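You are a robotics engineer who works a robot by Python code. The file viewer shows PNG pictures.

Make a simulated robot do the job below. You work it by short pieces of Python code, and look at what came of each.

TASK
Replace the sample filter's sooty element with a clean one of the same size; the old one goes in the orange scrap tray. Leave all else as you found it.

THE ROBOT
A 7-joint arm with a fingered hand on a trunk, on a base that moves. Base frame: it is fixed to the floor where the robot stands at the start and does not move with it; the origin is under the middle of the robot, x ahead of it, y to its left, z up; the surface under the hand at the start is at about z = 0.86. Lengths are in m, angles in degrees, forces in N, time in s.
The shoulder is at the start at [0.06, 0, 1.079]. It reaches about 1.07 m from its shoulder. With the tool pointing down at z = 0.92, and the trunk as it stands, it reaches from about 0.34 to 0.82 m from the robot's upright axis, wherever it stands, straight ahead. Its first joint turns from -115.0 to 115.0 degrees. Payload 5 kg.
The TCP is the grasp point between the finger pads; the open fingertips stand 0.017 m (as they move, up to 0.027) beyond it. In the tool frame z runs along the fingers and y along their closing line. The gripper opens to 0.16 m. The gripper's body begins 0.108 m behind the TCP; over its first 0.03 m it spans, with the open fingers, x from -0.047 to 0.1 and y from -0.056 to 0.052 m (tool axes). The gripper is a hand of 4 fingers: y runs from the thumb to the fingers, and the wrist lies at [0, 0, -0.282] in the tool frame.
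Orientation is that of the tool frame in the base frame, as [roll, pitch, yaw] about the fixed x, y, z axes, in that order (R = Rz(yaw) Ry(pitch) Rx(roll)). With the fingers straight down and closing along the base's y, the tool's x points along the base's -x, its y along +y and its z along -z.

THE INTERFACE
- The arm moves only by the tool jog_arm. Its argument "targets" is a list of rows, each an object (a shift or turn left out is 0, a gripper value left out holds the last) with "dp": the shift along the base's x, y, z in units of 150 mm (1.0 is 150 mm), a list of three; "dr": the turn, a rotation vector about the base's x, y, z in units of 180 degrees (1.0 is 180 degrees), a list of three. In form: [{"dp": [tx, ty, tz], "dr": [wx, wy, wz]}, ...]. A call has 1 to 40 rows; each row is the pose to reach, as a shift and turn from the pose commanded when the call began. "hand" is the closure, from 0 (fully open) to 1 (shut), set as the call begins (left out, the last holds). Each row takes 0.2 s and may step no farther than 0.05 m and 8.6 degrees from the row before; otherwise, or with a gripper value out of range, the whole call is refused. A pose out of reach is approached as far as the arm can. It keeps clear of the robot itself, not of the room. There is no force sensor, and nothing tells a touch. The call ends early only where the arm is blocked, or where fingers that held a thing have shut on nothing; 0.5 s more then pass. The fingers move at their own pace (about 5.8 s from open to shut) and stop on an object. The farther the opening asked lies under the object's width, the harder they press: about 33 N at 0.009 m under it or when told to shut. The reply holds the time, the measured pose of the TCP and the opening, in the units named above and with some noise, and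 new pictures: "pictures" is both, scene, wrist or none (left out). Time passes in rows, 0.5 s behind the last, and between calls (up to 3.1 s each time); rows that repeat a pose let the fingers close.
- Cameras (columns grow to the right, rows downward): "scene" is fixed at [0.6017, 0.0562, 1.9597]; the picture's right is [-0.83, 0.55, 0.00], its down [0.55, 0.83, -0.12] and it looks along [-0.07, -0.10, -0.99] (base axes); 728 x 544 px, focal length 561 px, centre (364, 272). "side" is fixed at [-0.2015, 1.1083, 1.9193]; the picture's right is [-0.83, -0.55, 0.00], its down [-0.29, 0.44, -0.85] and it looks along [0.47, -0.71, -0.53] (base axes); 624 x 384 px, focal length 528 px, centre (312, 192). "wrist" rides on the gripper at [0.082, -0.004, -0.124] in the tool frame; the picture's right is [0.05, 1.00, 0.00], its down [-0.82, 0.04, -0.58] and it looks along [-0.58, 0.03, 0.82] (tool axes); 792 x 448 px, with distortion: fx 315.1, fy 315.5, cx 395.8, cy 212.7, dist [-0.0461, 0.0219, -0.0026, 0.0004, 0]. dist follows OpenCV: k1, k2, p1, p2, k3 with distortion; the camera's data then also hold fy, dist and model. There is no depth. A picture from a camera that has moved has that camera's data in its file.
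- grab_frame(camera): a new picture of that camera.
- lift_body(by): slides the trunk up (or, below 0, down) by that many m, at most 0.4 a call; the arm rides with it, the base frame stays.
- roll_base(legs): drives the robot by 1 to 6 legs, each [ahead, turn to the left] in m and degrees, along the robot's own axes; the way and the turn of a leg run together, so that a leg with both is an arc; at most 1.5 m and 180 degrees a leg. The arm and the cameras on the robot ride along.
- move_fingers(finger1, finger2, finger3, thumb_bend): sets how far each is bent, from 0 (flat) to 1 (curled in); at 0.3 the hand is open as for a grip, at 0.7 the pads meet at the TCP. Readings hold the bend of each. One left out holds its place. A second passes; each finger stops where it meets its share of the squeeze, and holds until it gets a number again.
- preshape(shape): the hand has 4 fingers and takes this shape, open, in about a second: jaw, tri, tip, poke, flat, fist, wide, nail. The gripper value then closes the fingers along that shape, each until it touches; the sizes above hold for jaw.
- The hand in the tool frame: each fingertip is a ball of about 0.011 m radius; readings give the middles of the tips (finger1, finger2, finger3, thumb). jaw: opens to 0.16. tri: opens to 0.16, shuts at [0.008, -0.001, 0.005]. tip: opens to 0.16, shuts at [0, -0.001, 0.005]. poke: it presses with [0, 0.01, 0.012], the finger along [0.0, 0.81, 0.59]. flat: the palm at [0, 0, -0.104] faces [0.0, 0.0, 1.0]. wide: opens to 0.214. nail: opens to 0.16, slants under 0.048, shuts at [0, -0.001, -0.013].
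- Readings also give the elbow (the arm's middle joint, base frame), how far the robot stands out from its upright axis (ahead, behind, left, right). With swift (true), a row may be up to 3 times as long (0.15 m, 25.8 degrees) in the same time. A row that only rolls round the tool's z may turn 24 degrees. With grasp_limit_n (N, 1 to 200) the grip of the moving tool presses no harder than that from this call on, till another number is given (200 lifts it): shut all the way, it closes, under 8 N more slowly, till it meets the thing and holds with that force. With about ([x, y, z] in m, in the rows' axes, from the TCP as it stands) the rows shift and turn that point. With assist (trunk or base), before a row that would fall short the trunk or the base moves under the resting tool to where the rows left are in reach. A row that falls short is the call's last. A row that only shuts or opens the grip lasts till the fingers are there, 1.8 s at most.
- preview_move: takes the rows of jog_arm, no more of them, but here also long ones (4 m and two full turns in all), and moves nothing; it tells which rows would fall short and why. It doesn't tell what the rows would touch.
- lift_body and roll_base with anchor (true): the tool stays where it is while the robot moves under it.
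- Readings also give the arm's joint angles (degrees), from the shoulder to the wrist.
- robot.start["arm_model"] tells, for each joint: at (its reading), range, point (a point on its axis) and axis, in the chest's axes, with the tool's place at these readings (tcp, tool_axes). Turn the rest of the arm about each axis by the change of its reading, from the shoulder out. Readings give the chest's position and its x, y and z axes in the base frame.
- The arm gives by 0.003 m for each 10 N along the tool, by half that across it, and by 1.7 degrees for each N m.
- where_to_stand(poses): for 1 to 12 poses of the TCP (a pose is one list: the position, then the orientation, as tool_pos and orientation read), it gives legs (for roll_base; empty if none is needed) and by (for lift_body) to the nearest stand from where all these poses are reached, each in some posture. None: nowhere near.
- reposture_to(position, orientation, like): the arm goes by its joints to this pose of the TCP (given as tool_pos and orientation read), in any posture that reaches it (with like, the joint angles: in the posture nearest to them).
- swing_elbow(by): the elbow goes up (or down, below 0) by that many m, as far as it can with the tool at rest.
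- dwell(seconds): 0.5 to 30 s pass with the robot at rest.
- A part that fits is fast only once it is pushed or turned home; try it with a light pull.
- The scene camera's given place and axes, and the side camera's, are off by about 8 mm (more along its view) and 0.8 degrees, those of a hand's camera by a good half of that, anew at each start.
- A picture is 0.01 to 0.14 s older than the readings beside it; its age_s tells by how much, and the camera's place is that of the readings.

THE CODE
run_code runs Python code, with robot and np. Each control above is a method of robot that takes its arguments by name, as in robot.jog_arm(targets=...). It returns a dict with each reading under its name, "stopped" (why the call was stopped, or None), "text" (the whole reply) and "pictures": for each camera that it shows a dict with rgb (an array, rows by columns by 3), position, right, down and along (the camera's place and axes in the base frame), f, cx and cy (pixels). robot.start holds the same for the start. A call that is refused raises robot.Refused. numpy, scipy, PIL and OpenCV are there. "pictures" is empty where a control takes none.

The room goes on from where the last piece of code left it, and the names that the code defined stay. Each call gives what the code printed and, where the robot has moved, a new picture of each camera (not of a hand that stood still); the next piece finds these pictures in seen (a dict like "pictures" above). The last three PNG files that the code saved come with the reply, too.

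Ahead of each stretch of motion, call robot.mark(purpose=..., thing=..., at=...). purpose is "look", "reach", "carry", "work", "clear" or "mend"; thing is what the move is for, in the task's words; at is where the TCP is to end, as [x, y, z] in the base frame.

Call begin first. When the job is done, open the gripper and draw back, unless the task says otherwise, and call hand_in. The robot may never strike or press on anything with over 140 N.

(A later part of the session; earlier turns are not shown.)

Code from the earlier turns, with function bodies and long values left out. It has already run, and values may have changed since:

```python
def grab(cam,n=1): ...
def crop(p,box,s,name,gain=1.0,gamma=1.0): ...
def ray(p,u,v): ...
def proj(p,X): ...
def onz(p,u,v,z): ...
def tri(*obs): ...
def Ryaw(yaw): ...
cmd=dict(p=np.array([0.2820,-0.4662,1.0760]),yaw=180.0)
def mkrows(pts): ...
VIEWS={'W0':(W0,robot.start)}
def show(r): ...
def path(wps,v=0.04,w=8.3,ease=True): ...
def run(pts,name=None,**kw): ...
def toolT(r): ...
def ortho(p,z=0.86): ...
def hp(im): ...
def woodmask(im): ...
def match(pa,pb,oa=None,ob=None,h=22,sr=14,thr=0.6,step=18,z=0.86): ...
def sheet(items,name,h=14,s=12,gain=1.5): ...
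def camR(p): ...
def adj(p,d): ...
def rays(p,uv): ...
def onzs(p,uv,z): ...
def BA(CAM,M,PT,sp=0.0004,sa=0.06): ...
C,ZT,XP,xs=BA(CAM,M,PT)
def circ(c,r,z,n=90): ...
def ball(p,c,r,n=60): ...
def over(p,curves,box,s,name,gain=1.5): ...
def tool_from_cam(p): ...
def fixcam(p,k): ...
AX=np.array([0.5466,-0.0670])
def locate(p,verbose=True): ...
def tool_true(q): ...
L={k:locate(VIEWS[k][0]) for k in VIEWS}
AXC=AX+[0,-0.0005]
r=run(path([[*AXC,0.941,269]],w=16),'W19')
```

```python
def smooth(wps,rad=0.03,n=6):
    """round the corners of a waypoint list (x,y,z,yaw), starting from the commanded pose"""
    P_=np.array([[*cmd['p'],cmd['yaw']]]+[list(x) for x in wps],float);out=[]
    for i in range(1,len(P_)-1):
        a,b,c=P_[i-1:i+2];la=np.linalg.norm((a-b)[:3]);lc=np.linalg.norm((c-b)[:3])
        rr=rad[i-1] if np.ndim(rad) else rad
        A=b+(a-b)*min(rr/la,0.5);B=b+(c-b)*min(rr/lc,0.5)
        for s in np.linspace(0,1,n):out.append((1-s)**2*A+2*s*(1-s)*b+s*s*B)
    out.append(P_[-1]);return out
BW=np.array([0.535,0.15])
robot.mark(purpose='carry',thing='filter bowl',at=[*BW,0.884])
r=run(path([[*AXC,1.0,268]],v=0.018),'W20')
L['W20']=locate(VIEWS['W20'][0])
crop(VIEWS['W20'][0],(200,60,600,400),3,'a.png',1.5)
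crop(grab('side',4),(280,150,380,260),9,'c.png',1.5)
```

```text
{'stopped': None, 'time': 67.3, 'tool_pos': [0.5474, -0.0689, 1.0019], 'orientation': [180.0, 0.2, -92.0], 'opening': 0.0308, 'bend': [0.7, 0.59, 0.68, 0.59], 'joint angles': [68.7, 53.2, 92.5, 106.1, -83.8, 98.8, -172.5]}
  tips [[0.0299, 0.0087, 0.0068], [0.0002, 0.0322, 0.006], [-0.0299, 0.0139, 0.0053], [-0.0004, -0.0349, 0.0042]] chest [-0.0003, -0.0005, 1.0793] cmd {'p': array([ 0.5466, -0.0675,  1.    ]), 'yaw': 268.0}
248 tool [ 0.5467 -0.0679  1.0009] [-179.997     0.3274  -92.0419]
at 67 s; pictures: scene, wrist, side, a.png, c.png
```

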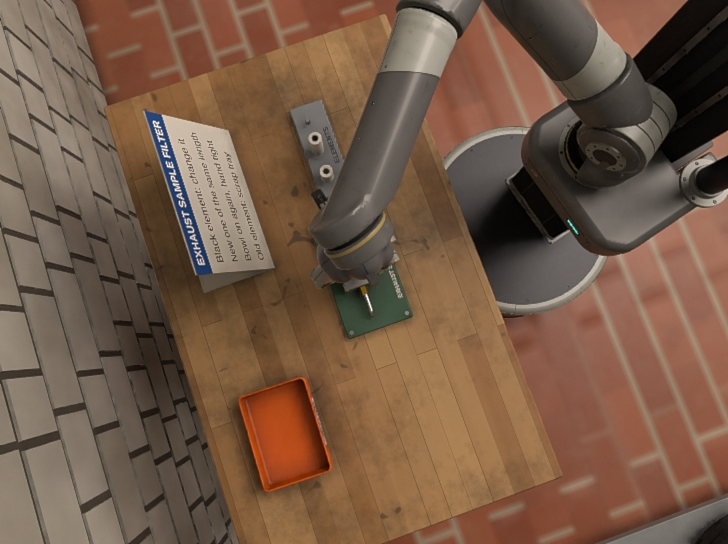

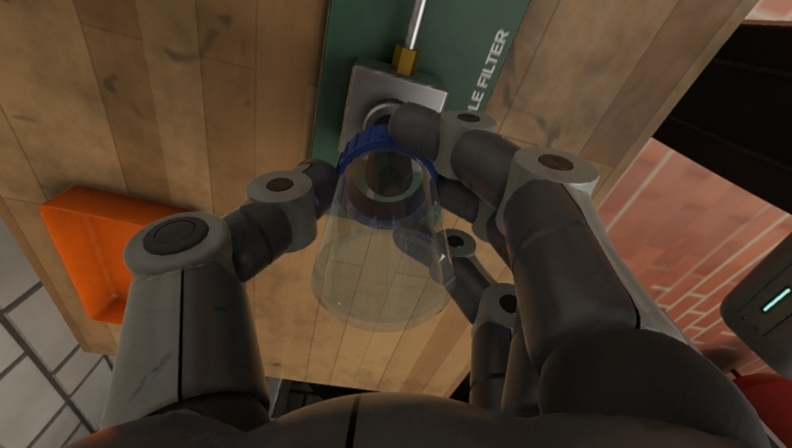

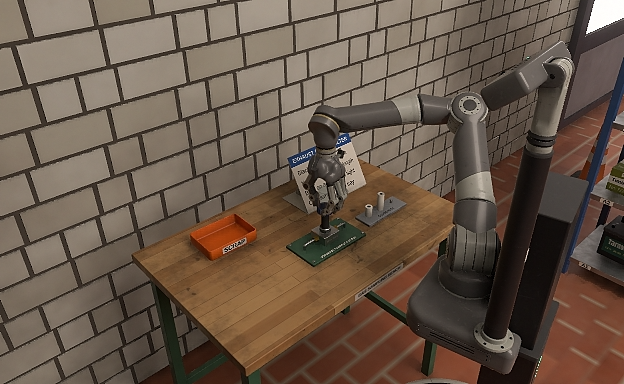

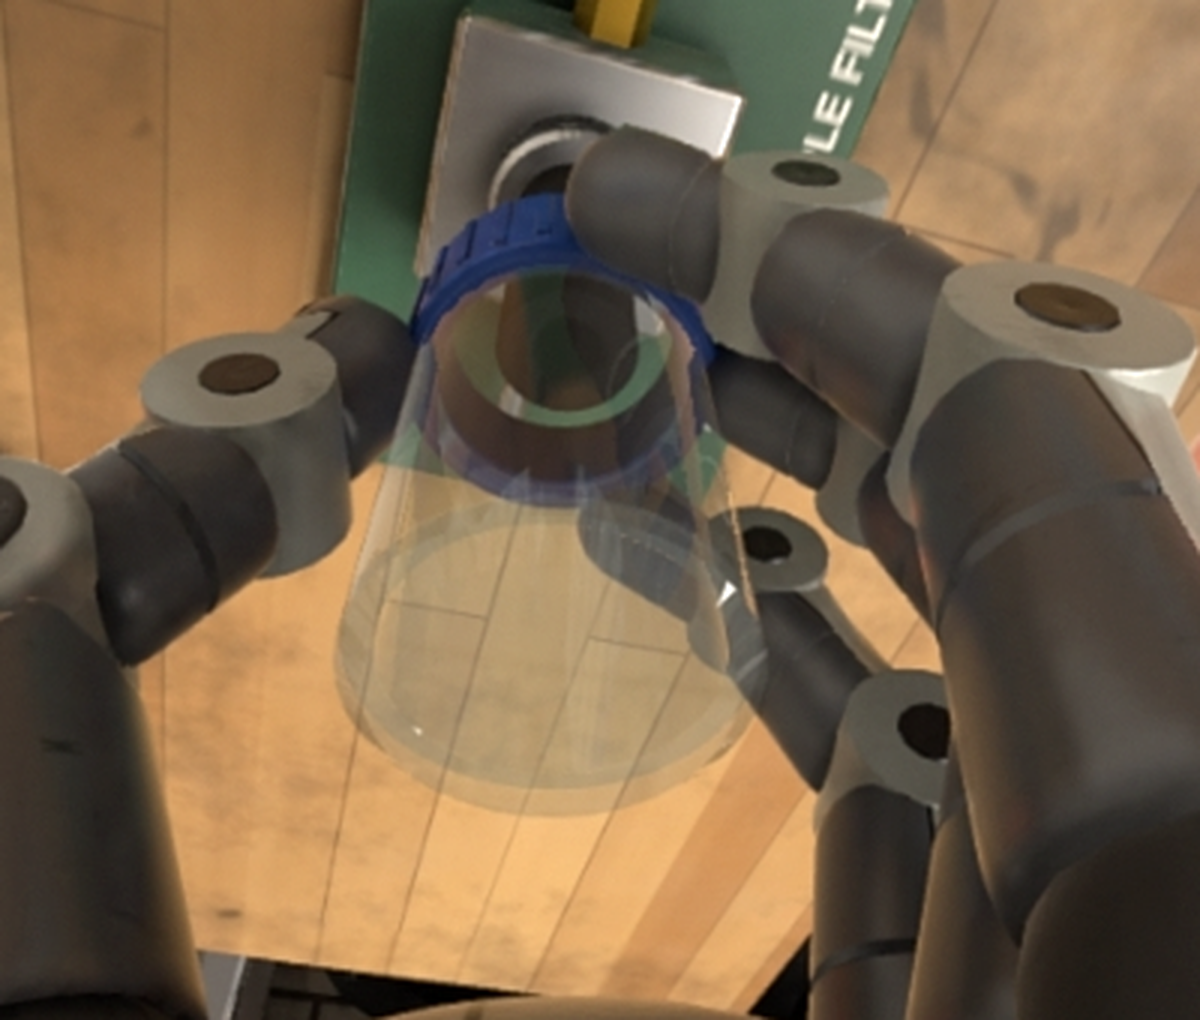

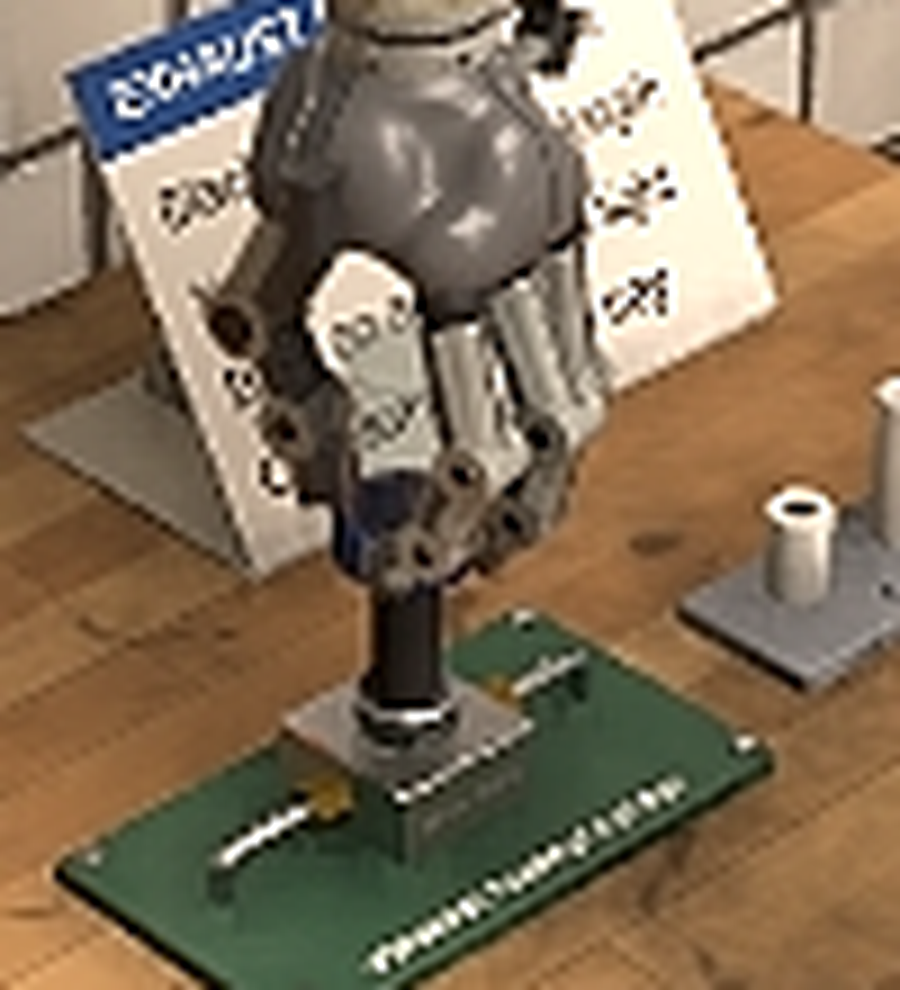

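```python
robot.mark(purpose='carry',thing='filter bowl',at=[*BW,0.884])
pts=path(smooth([[*AXC,1.04,262],[*BW,1.02,240],[*BW,0.90,240]],rad=[0.018,0.08]),v=0.03)
pts=np.vstack([pts,[[*BW,0.891,240],[*BW,0.8855,240],[*BW,0.8828,240]]])
print(robot.preview_move(targets=mkrows(pts))['text'])
r=run(pts,'W21')
L['W21']=locate(VIEWS['W21'][0])
crop(VIEWS['W21'][0],(200,60,600,400),3,'a.png',1.5)
D21=grab('side',6);S21=grab('scene',6)
crop(D21,(240,180,400,300),7,'c.png',1.5)
```

```text
every row is in reach
fingertips at the last pose, as now bent (base frame): [[0.512, 0.129, 0.876], [0.507, 0.166, 0.877], [0.538, 0.183, 0.877], [0.565, 0.133, 0.879]]
{'stopped': None, 'time': 70.8, 'tool_pos': [0.5346, 0.1511, 0.8845], 'orientation': [179.9, 0.1, -120.0], 'opening': 0.0308, 'bend': [0.7, 0.59, 0.68, 0.59], 'joint angles': [38.7, 58.9, 80.6, 111.2, -87.3, 84.8, -109.3]}
  tips [[0.0295, 0.0099, 0.0073], [0.0002, 0.0322, 0.006], [-0.0299, 0.0139, 0.0053], [-0.0004, -0.0349, 0.0042]] chest [-0.0004, -0.0005, 1.0795] cmd {'p': array([0.535 , 0.15  , 0.8828]), 'yaw': 240.0}
62 tool [0.5347 0.152  0.884 ] [ 179.8006    0.066  -119.9879]
at 71 s; pictures: scene, wrist, side, a.png, c.png
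```

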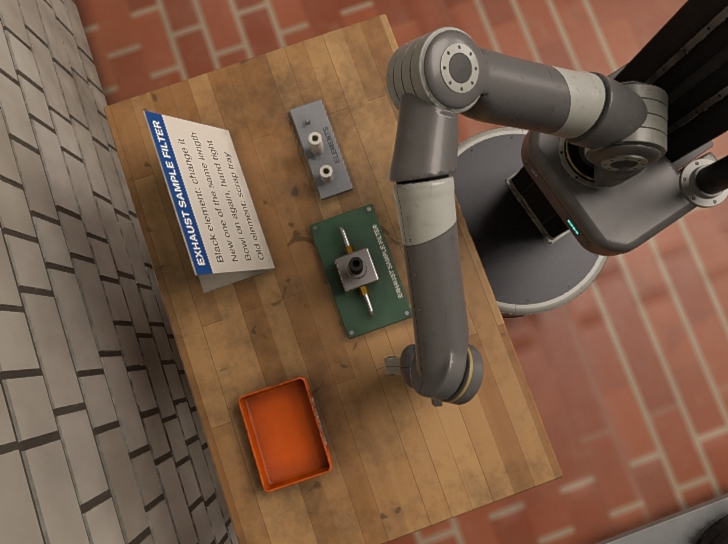

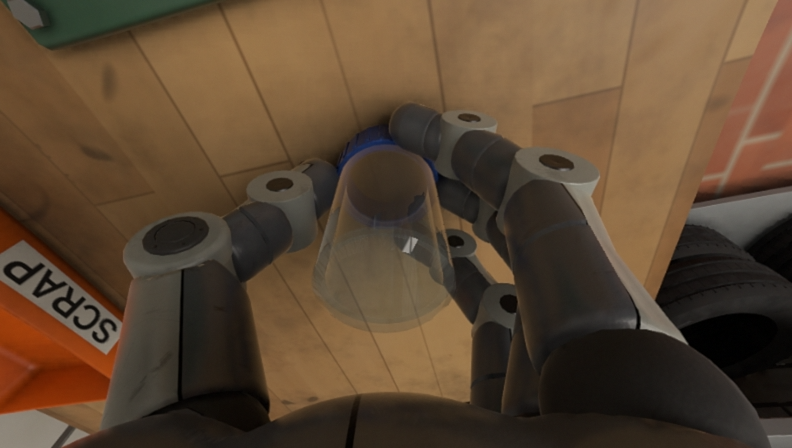

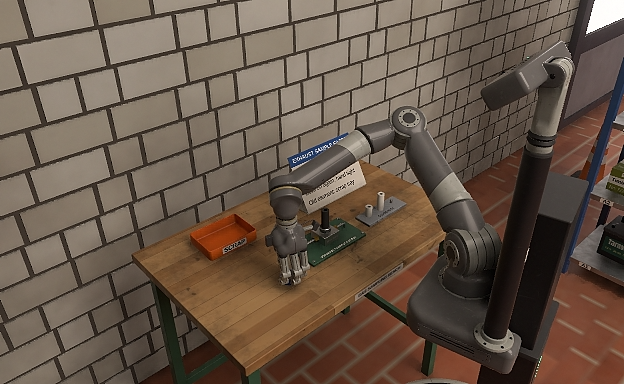

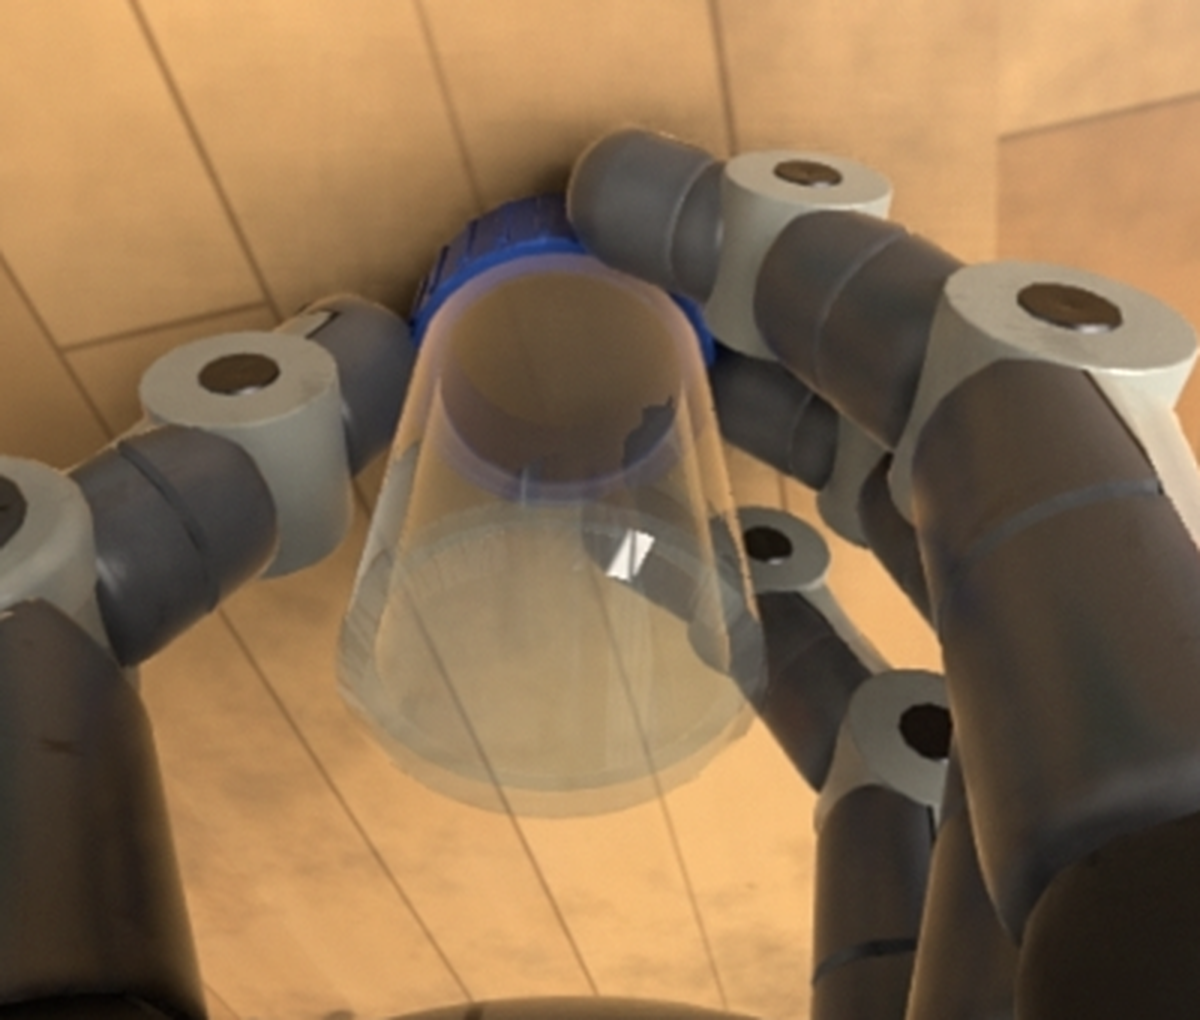

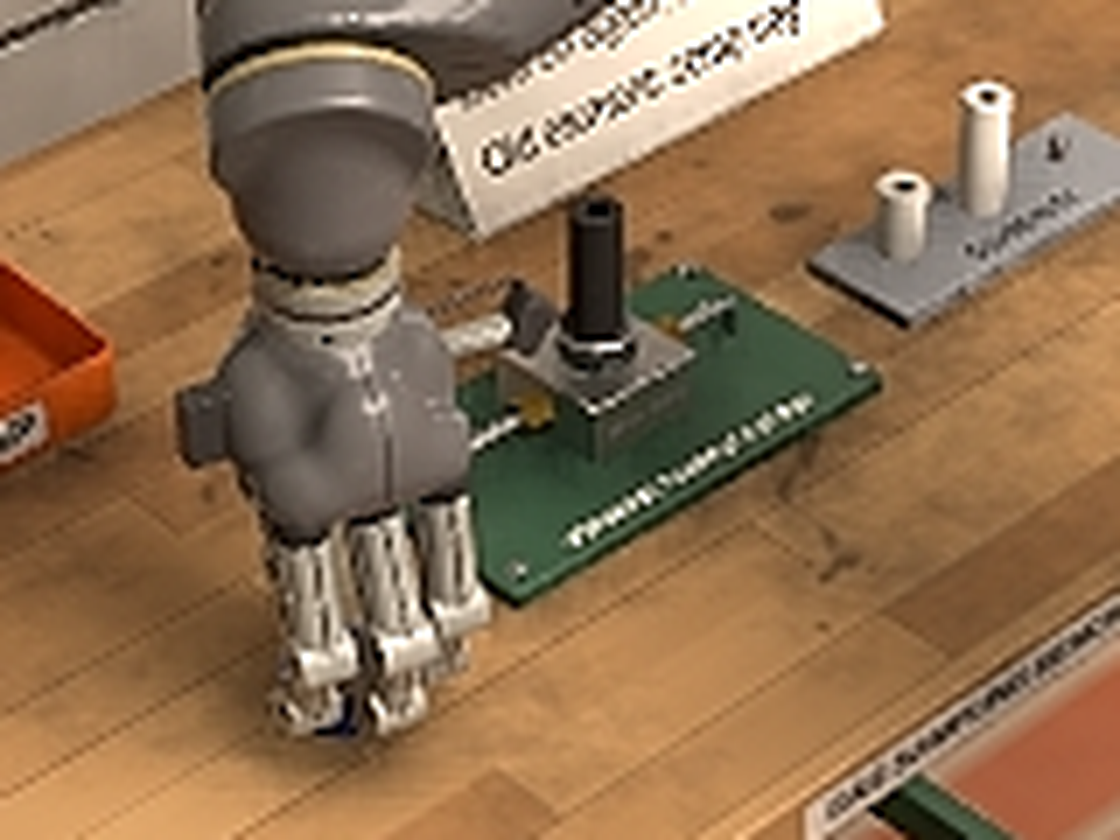

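```python
robot.mark(purpose='clear',thing='filter bowl',at=[*BW,0.99])
r=run([[*BW,0.8835,240]]*4,'W22',hand=0.52)
assert r['opening']>0.06
L['W22']=locate(VIEWS['W22'][0])
robot.mark(purpose='reach',thing='sooty element',at=[*AX,0.968])
r=run(path(smooth([[*BW,1.01,236],[0.542,0.02,1.025,205]],rad=0.035),v=0.04),'W23')
assert r['stopped'] is None
r=robot.preshape(shape='tip'); show(r)
r=run(path([[*AX,1.02,180]],v=0.03),'W24',hand=0.66)
L['W23']=locate(VIEWS['W23'][0]);L['W24']=locate(VIEWS['W24'][0])
crop(VIEWS['W22'][0],(200,60,600,400),3,'a.png',1.5)
c=XP['old']
over(L['W24'],[circ(c,.0125,c[2]),circ(c,.0125,0.918),circ(c,.019,0.918),circ(c,.019,0.904)],(290,40,490,230),6,'b.png',2)
```

```text
{'stopped': None, 'time': 73.0, 'tool_pos': [0.5358, 0.1517, 0.8845], 'orientation': [179.8, 0.1, -120.0], 'opening': 0.0774, 'bend': [0.51, 0.51, 0.51, 0.51], 'joint angles': [38.7, 58.9, 80.6, 111.2, -87.4, 84.8, -109.2]}
  tips [[0.03, 0.0499, 0.0055], [0.0006, 0.0493, 0.006], [-0.0295, 0.0505, 0.0059], [0.0005, -0.0527, 0.0037]] chest [-0.0003, -0.0005, 1.0795] cmd {'p': array([0.535 , 0.15  , 0.8835]), 'yaw': 240.0}
82 tool [0.5346 0.152  0.8832] [ 179.8064    0.0548 -119.9768]
{'stopped': None, 'time': 75.5, 'tool_pos': [0.5423, 0.0195, 1.0228], 'orientation': [180.0, 0.0, -155.1], 'opening': 0.0773, 'bend': [0.51, 0.51, 0.51, 0.51], 'joint angles': [60.1, 47.1, 91.8, 105.8, -77.3, 96.9, -101.4]}
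  tips [[0.03, 0.0499, 0.0055], [0.0006, 0.0493, 0.006], [-0.0304, 0.0488, 0.0061], [0.0005, -0.0527, 0.0037]] chest [-0.0003, -0.0005, 1.0792] cmd {'p': array([0.542, 0.02 , 1.025]), 'yaw': 205.0}
{'stopped': None, 'time': 76.4, 'tool_pos': [0.5422, 0.0196, 1.0229], 'orientation': [180.0, 0.0, -155.1], 'opening': 0.1598, 'bend': [0.08, 0.3, 0.08, 0.31], 'joint angles': [60.1, 47.2, 91.8, 105.8, -77.3, 96.9, -101.4]}
  tips [[0.0304, 0.1173, -0.0085], [0.0, 0.0903, 0.007], [-0.0294, 0.1168, -0.0096], [-0.0001, -0.0892, 0.0065]] chest [-0.0003, -0.0005, 1.0792] cmd {'p': array([0.542, 0.02 , 1.025]), 'yaw': 205.0}
{'stopped': None, 'time': 77.9, 'tool_pos': [0.546, -0.0659, 1.0197], 'orientation': [179.9, 0.3, -180.0], 'opening': 0.0836, 'bend': [0.02, 0.53, 0.01, 0.45], 'joint angles': [69.3, 47.4, 90.7, 105.0, -77.3, 95.9, -86.7]}
  tips [[0.0299, 0.1249, -0.0154], [0.0, 0.0443, 0.0062], [-0.0297, 0.1254, -0.0147], [-0.0004, -0.0605, 0.004]] chest [-0.0002, -0.0005, 1.0796] cmd {'p': array([ 0.5466, -0.067 ,  1.02  ]), 'yaw': 180.0}
220 tool [0.5425 0.0201 1.0231] [ 179.9617   -0.1341 -155.2442]
260 tool [ 0.5464 -0.0659  1.0198] [ 179.9105    0.3014 -179.9777]
at 78 s; pictures: scene, wrist, side, a.png, b.png
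```

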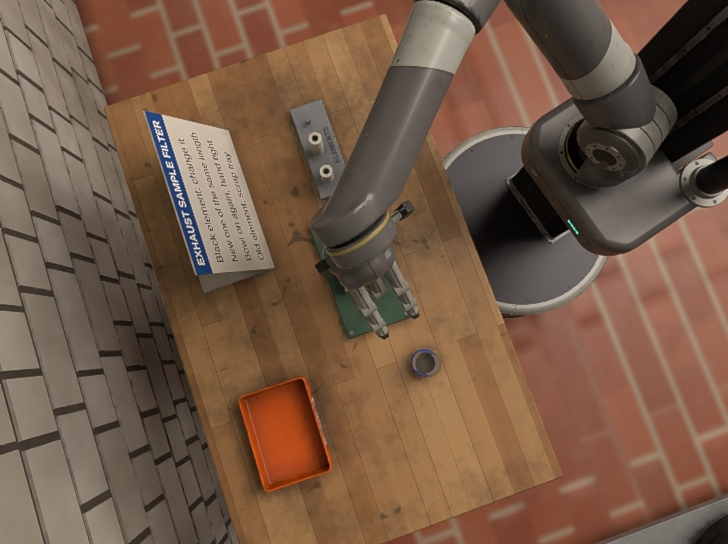

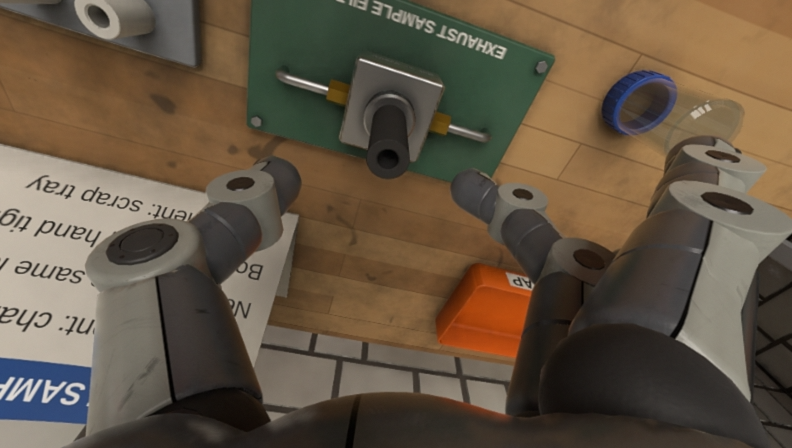

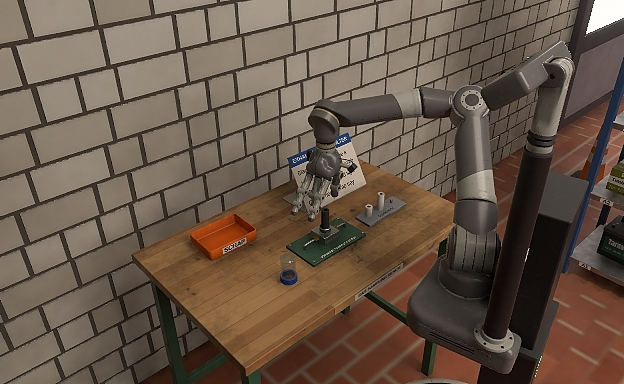

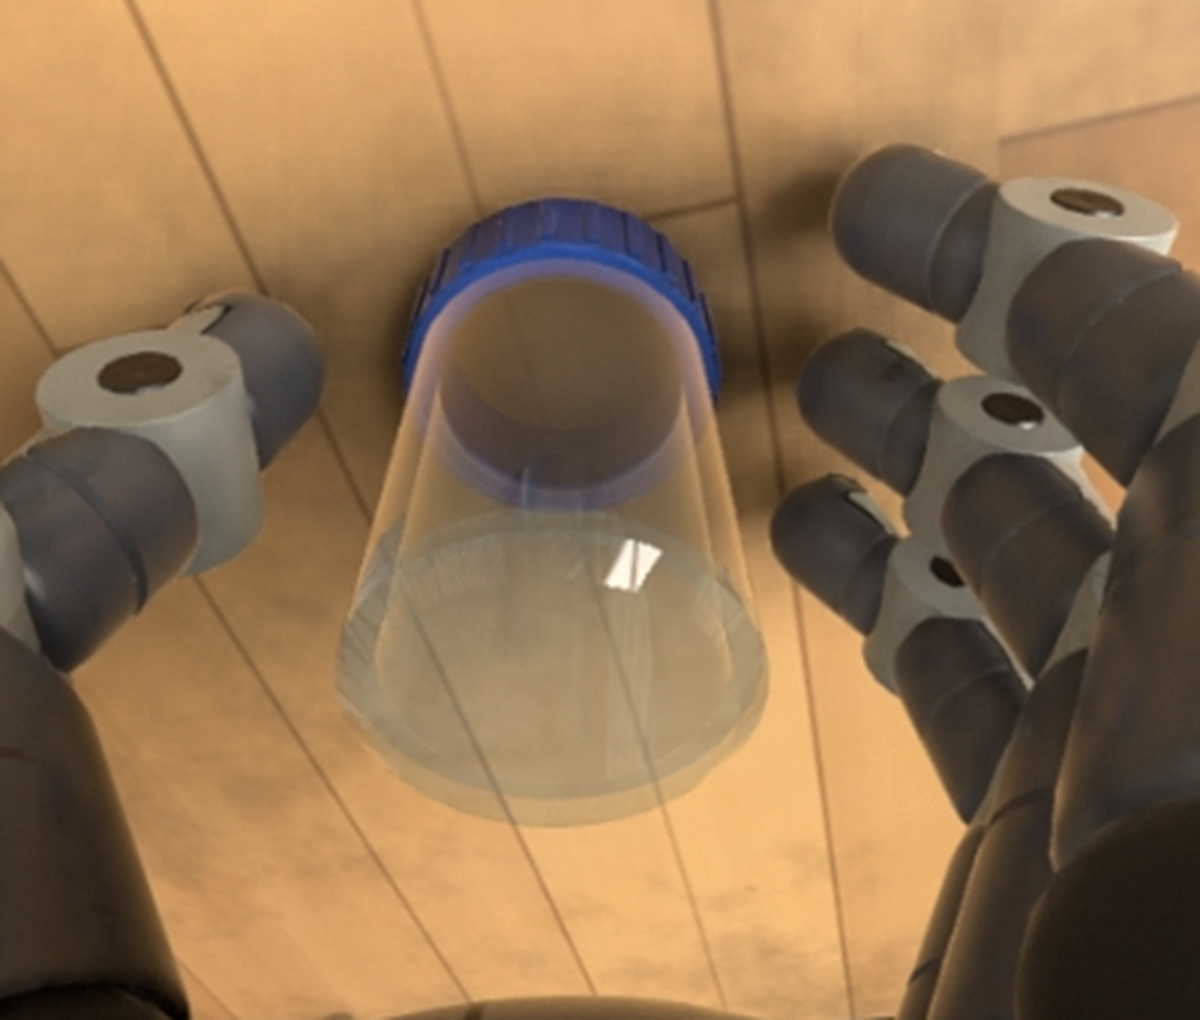

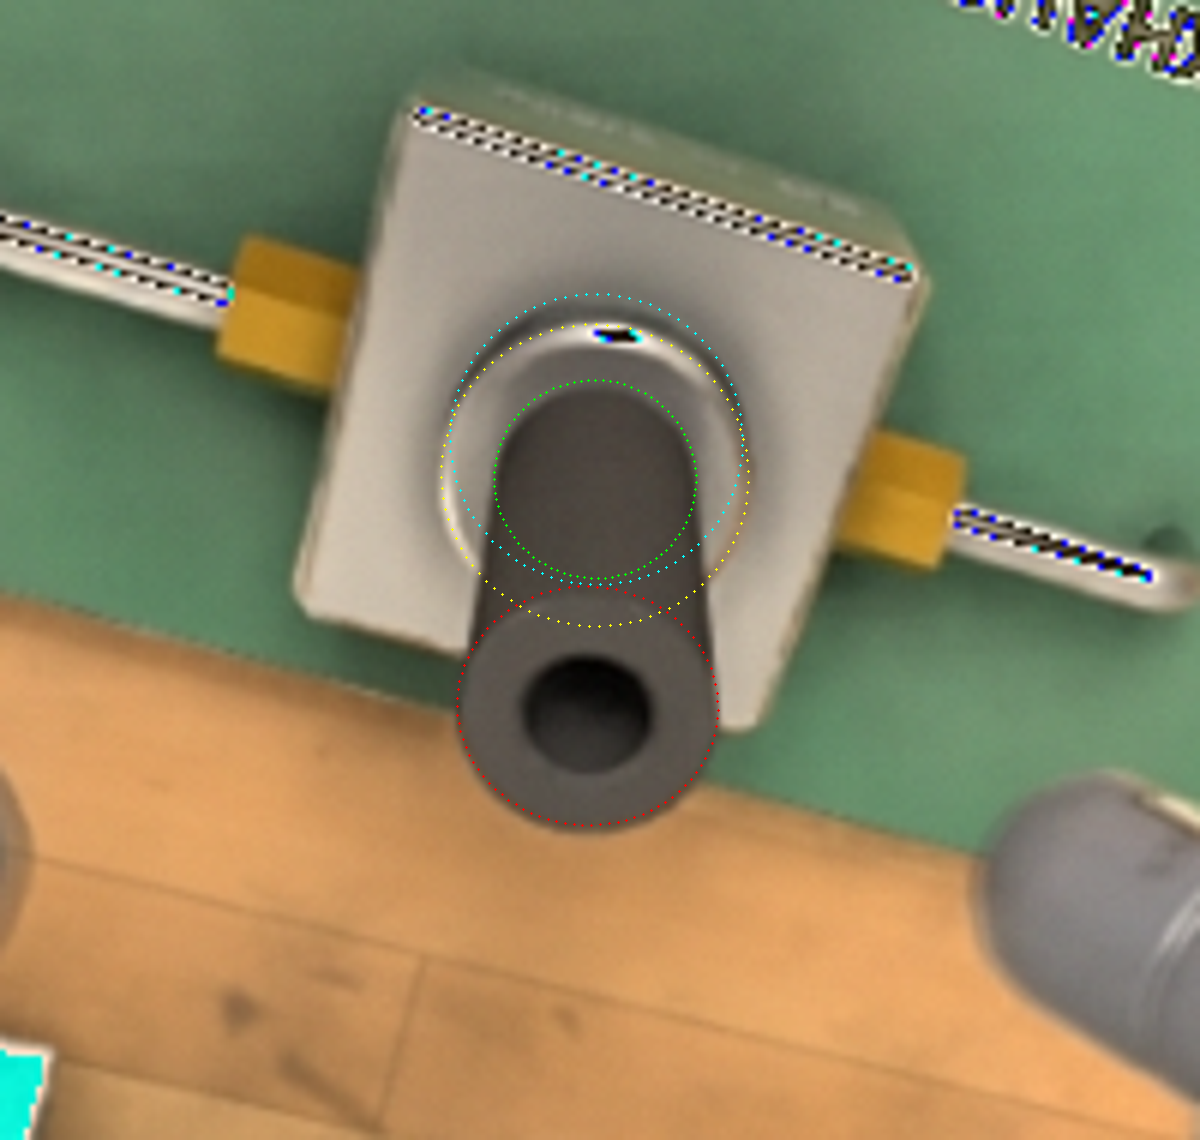

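```python
AXE=np.array([0.5468,-0.0677])
robot.mark(purpose='reach',thing='sooty element',at=[*AX,0.966])
r=run(path([[*AXE,0.966,180]],v=0.02),'W25')
assert r['stopped'] is None
L['W25']=locate(VIEWS['W25'][0])
r=run([[*AXE,0.966,180]],'W26',hand=1.0,grasp_limit_n=18)
L['W26']=locate(VIEWS['W26'][0])
crop(VIEWS['W25'][0],(250,60,550,300),4,'a.png',1.5)
crop(VIEWS['W26'][0],(250,60,550,300),4,'b.png',1.5)
```

```text
{'stopped': None, 'time': 79.6, 'tool_pos': [0.5466, -0.0688, 0.9652], 'orientation': [179.9, 0.0, -179.9], 'opening': 0.0547, 'bend': [0.02, 0.56, 0.02, 0.57], 'joint angles': [67.7, 51.4, 86.8, 108.7, -80.3, 90.6, -81.6]}
  tips [[0.0304, 0.1235, -0.0152], [-0.0001, 0.0375, 0.006], [-0.0303, 0.1242, -0.0145], [-0.0001, -0.0401, 0.0044]] chest [-0.0003, -0.0005, 1.0795] cmd {'p': array([ 0.5468, -0.0677,  0.966 ]), 'yaw': 180.0}
204 tool [ 0.5472 -0.0676  0.965 ] [ 179.9114    0.1308 -179.9488]
{'stopped': None, 'time': 81.7, 'tool_pos': [0.5466, -0.0687, 0.9654], 'orientation': [179.9, 0.1, -179.9], 'opening': 0.0203, 'bend': [0.11, 0.65, 0.11, 0.65], 'joint angles': [67.7, 51.4, 86.9, 108.7, -80.3, 90.5, -81.6]}
  tips [[0.0299, 0.115, -0.0071], [0.0009, 0.021, 0.0056], [-0.0295, 0.114, -0.0064], [-0.0001, -0.0214, 0.0033]] chest [-0.0003, -0.0005, 1.0795] cmd {'p': array([ 0.5468, -0.0677,  0.966 ]), 'yaw': 180.0}
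176 tool [ 0.5473 -0.0676  0.9652] [ 179.8419    0.1796 -179.9474]
at 82 s; pictures: scene, wrist, side, a.png, b.png
```

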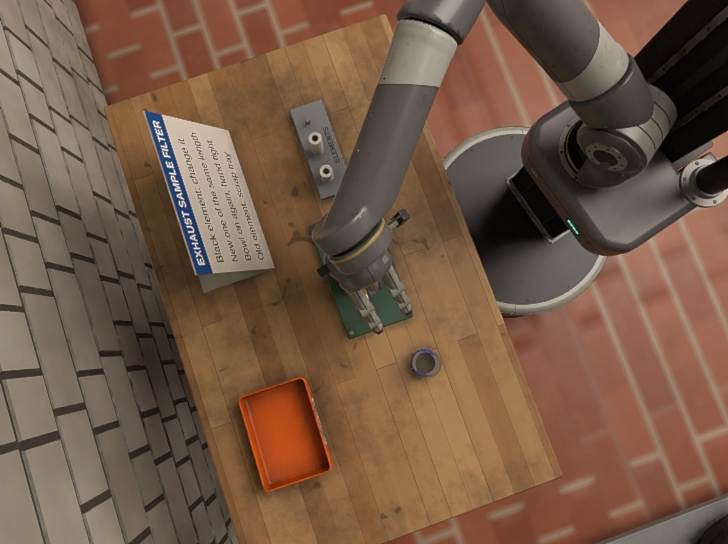

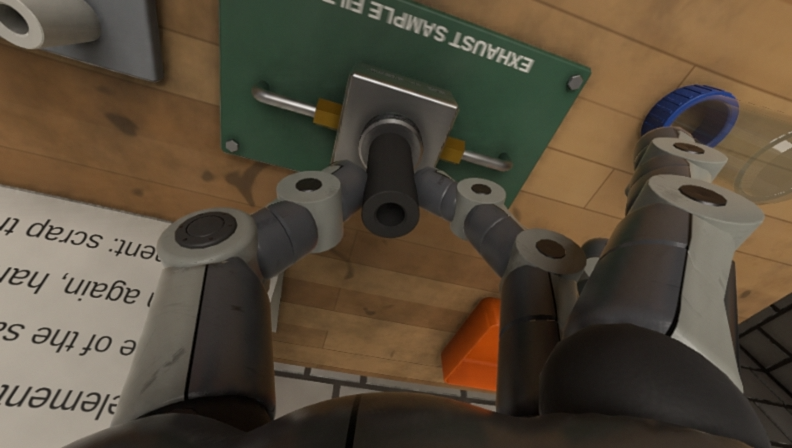

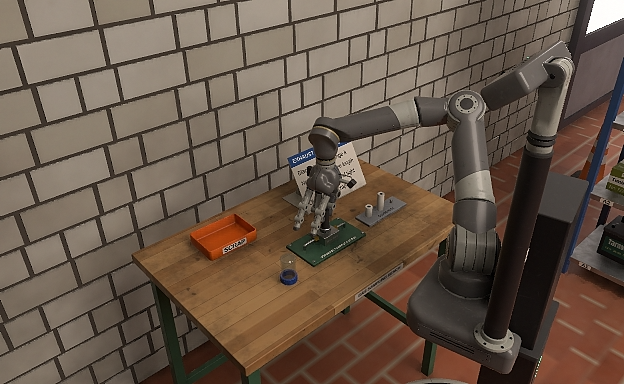

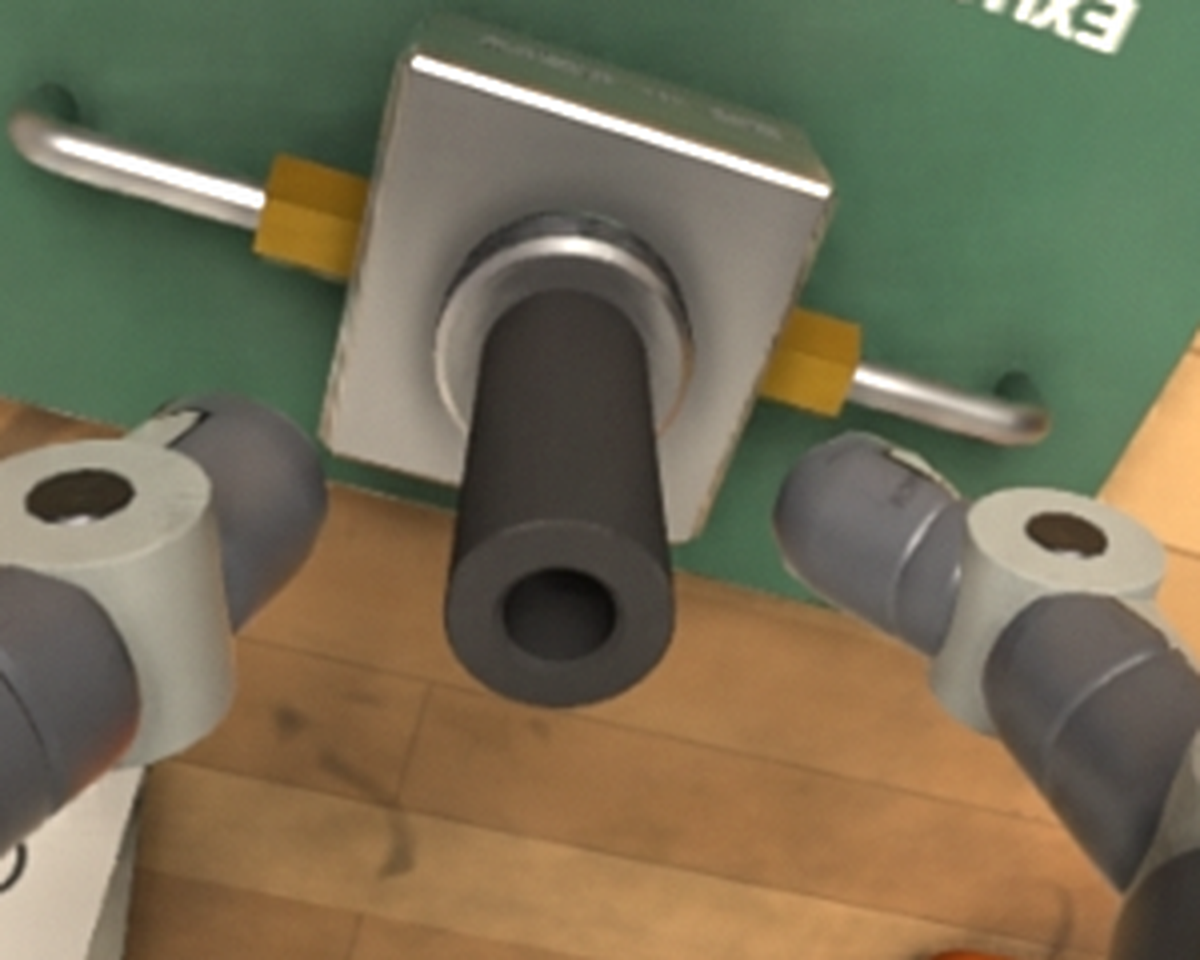

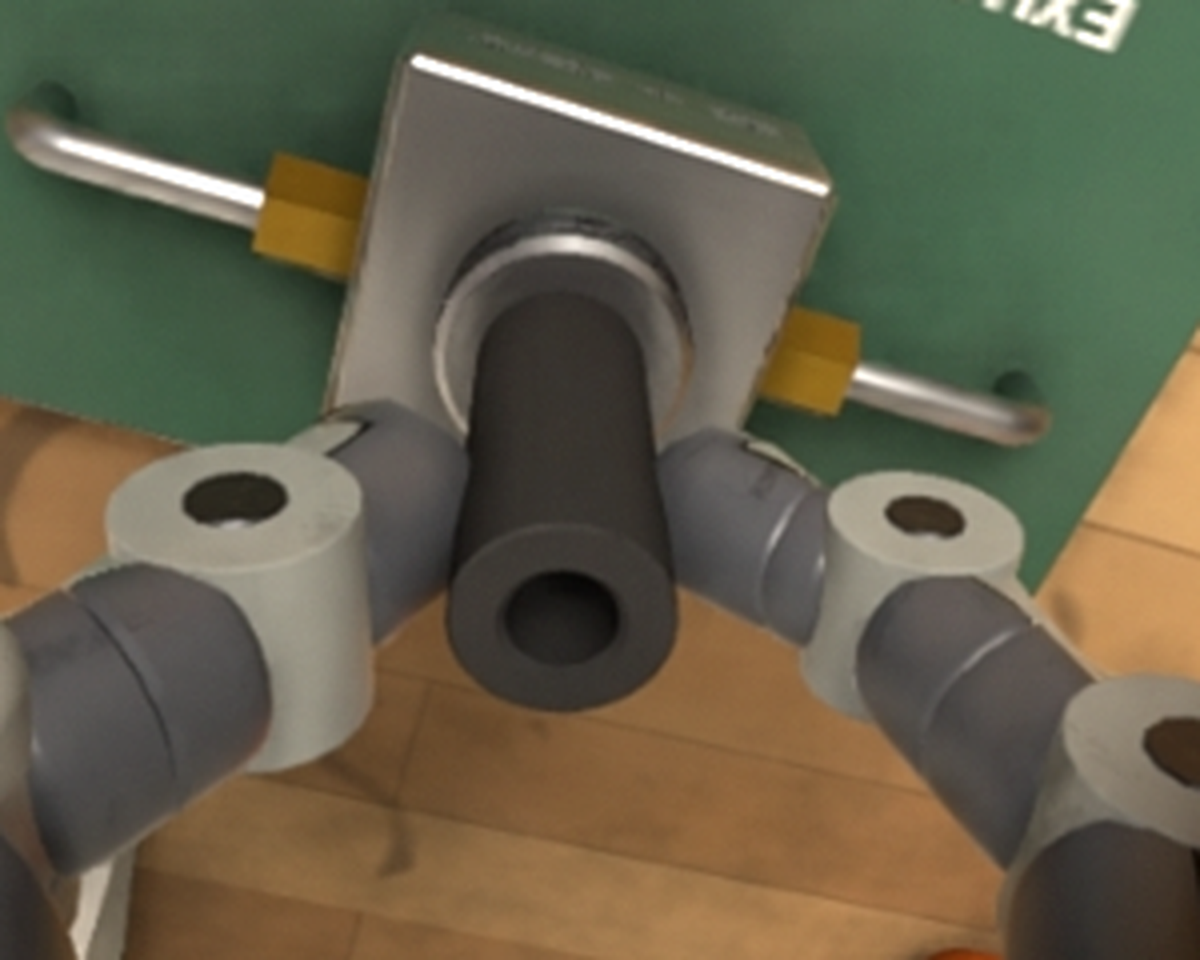

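```python
robot.mark(purpose='work',thing='sooty element (pull off)',at=[*AX,1.025])
r=run([[*AXE,z,180] for z in (0.970,0.976,0.984,0.994,1.006,1.018,1.025)],'W27')
L['W27']=locate(VIEWS['W27'][0])
crop(VIEWS['W27'][0],(250,30,550,270),4,'a.png',1.5)
D27=grab('side',6)
crop(D27,(280,160,400,260),9,'c.png',1.5)
```

```text
{'stopped': None, 'time': 83.5, 'tool_pos': [0.5458, -0.0677, 1.0251], 'orientation': [179.9, 0.1, -179.9], 'opening': 0.0203, 'bend': [0.23, 0.65, 0.26, 0.65], 'joint angles': [69.4, 47.1, 90.9, 104.4, -77.3, 96.7, -87.6]}
  tips [[0.0302, 0.0999, 0.0031], [0.0004, 0.02, 0.0062], [-0.0299, 0.0951, 0.0035], [-0.0001, -0.0214, 0.0033]] chest [-0.0003, -0.0007, 1.0795] cmd {'p': array([ 0.5468, -0.0677,  1.025 ]), 'yaw': 180.0}
206 tool [ 0.547  -0.0681  1.0251] [ 179.8822    0.2397 -179.9813]
at 84 s; pictures: scene, wrist, side, a.png, c.png
```

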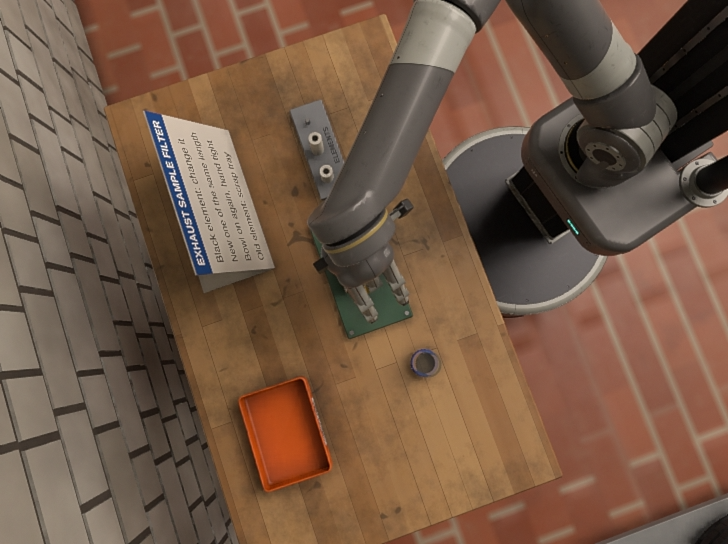

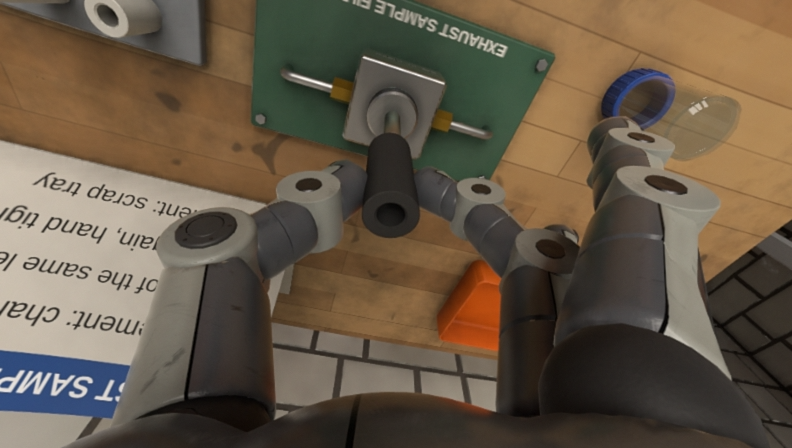

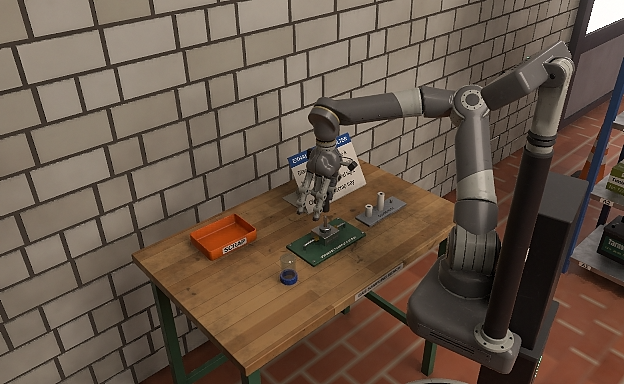

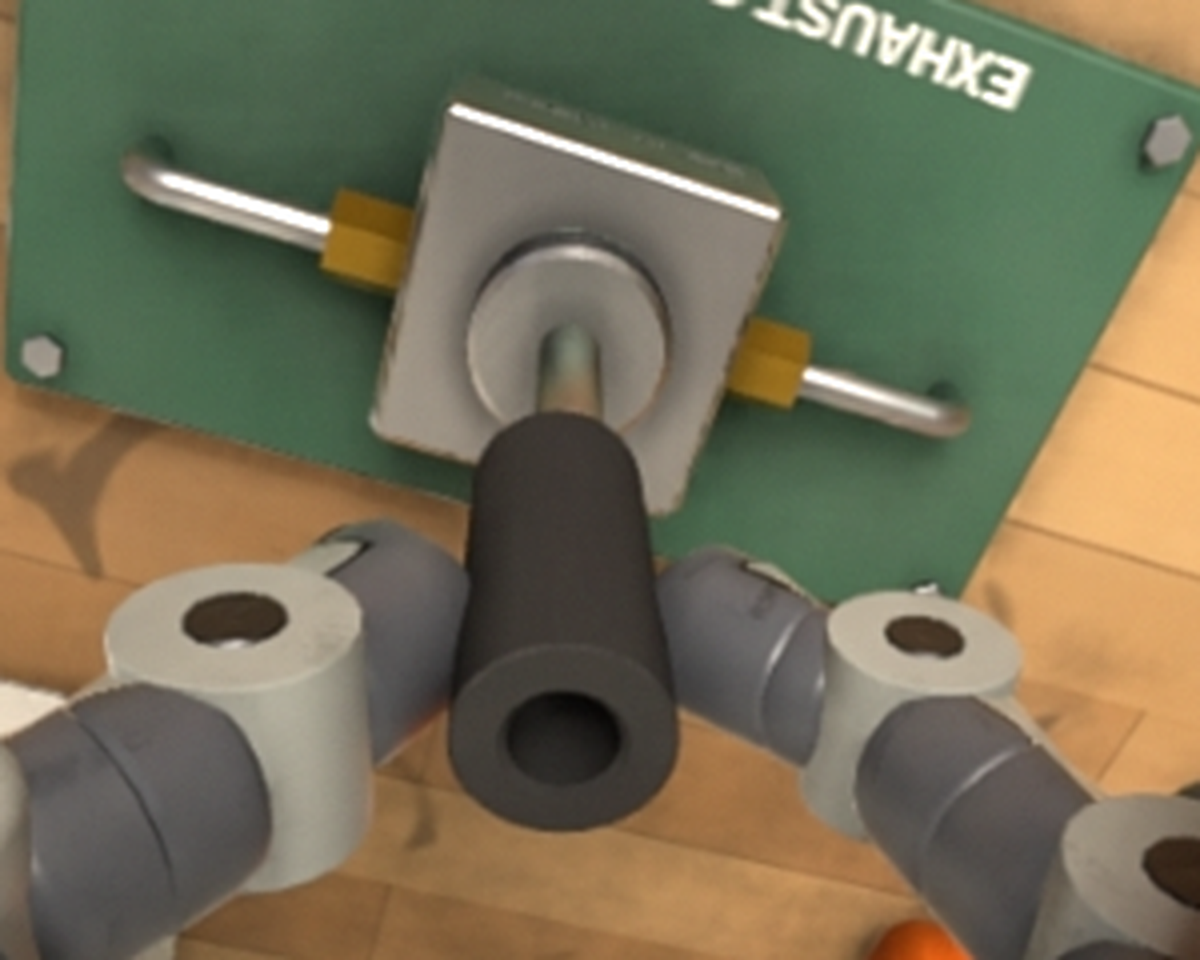

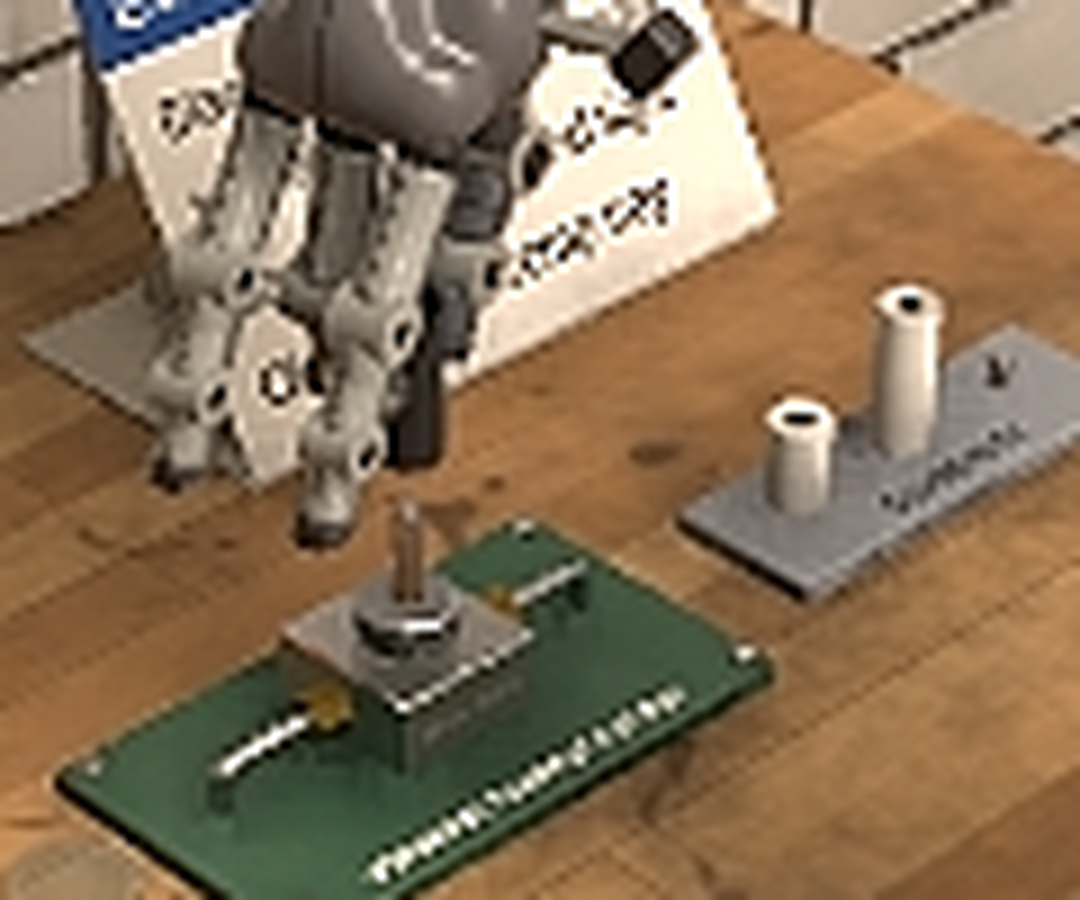

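```python
T=[tri((C['S'],*a),(C['D'],120+b[0]/3,150+b[1]/3)) for a,b in [((304.5,377),(411,237)),((238.5,398),(345,191)),((265,492),(210,256)),((333,469),(273,306))]]
for t in T:print(t)
TC=np.mean([t[0] for t in T],0);print(TC)
zs=np.arange(0.91,0.99,0.005);print(np.c_[zs,(proj(C['D'],np.c_[np.tile(AX,(len(zs),1)),zs])-[280,160])*9])
u=np.array([0.247,0.969]);v=np.array([0.969,-0.247])
DP=TC[:2]-0.045*u-0.018*v;print(DP,np.linalg.norm(DP))
pts=path(smooth([[0.62,-0.005,1.025,176],[*DP,1.0,166],[*DP,0.913,166]],rad=[0.04,0.04]),v=0.035)
print(robot.preview_move(targets=mkrows(pts))['text'])
over(fixcam(seen['scene'],'S'),[circ(DP,.0125,0.863),np.array([t[0] for t in T])],(220,360,350,510),7,'a.png',1.2)
```

```text
(array([0.7386, 0.0479, 0.9038]), [0.0004, 0.0004])
(array([0.8632, 0.0127, 0.8983]), [0.0002, 0.0002])
(array([0.9123, 0.1821, 0.8922]), [0.0013, 0.0013])
(array([0.7854, 0.2163, 0.9005]), [0.0003, 0.0003])
[0.8249 0.1148 0.8987]
[[  0.91   407.3364 619.1289]
 [  0.915  407.364  607.8565]
 [  0.92   407.3917 596.5491]
 [  0.925  407.4195 585.2067]
 [  0.93   407.4474 573.8289]
 [  0.935  407.4753 562.4158]
 [  0.94   407.5034 550.9671]
 [  0.945  407.5315 539.4826]
 [  0.95   407.5597 527.9622]
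 [  0.955  407.588  516.4057]
 [  0.96   407.6164 504.8129]
 [  0.965  407.6449 493.1838]
 [  0.97   407.6734 481.518 ]
 [  0.975  407.7021 469.8154]
 [  0.98   407.7308 458.0759]
 [  0.985  407.7597 446.2993]]
[0.7963 0.0756] 0.7998977162143921
every row is in reach
fingertips at the last pose, as now bent (base frame): [[0.791, 0.18, 0.91], [0.801, 0.095, 0.907], [0.848, 0.161, 0.909], [0.791, 0.055, 0.91]]
at 84 s; pictures: scene, wrist, side, a.png
```

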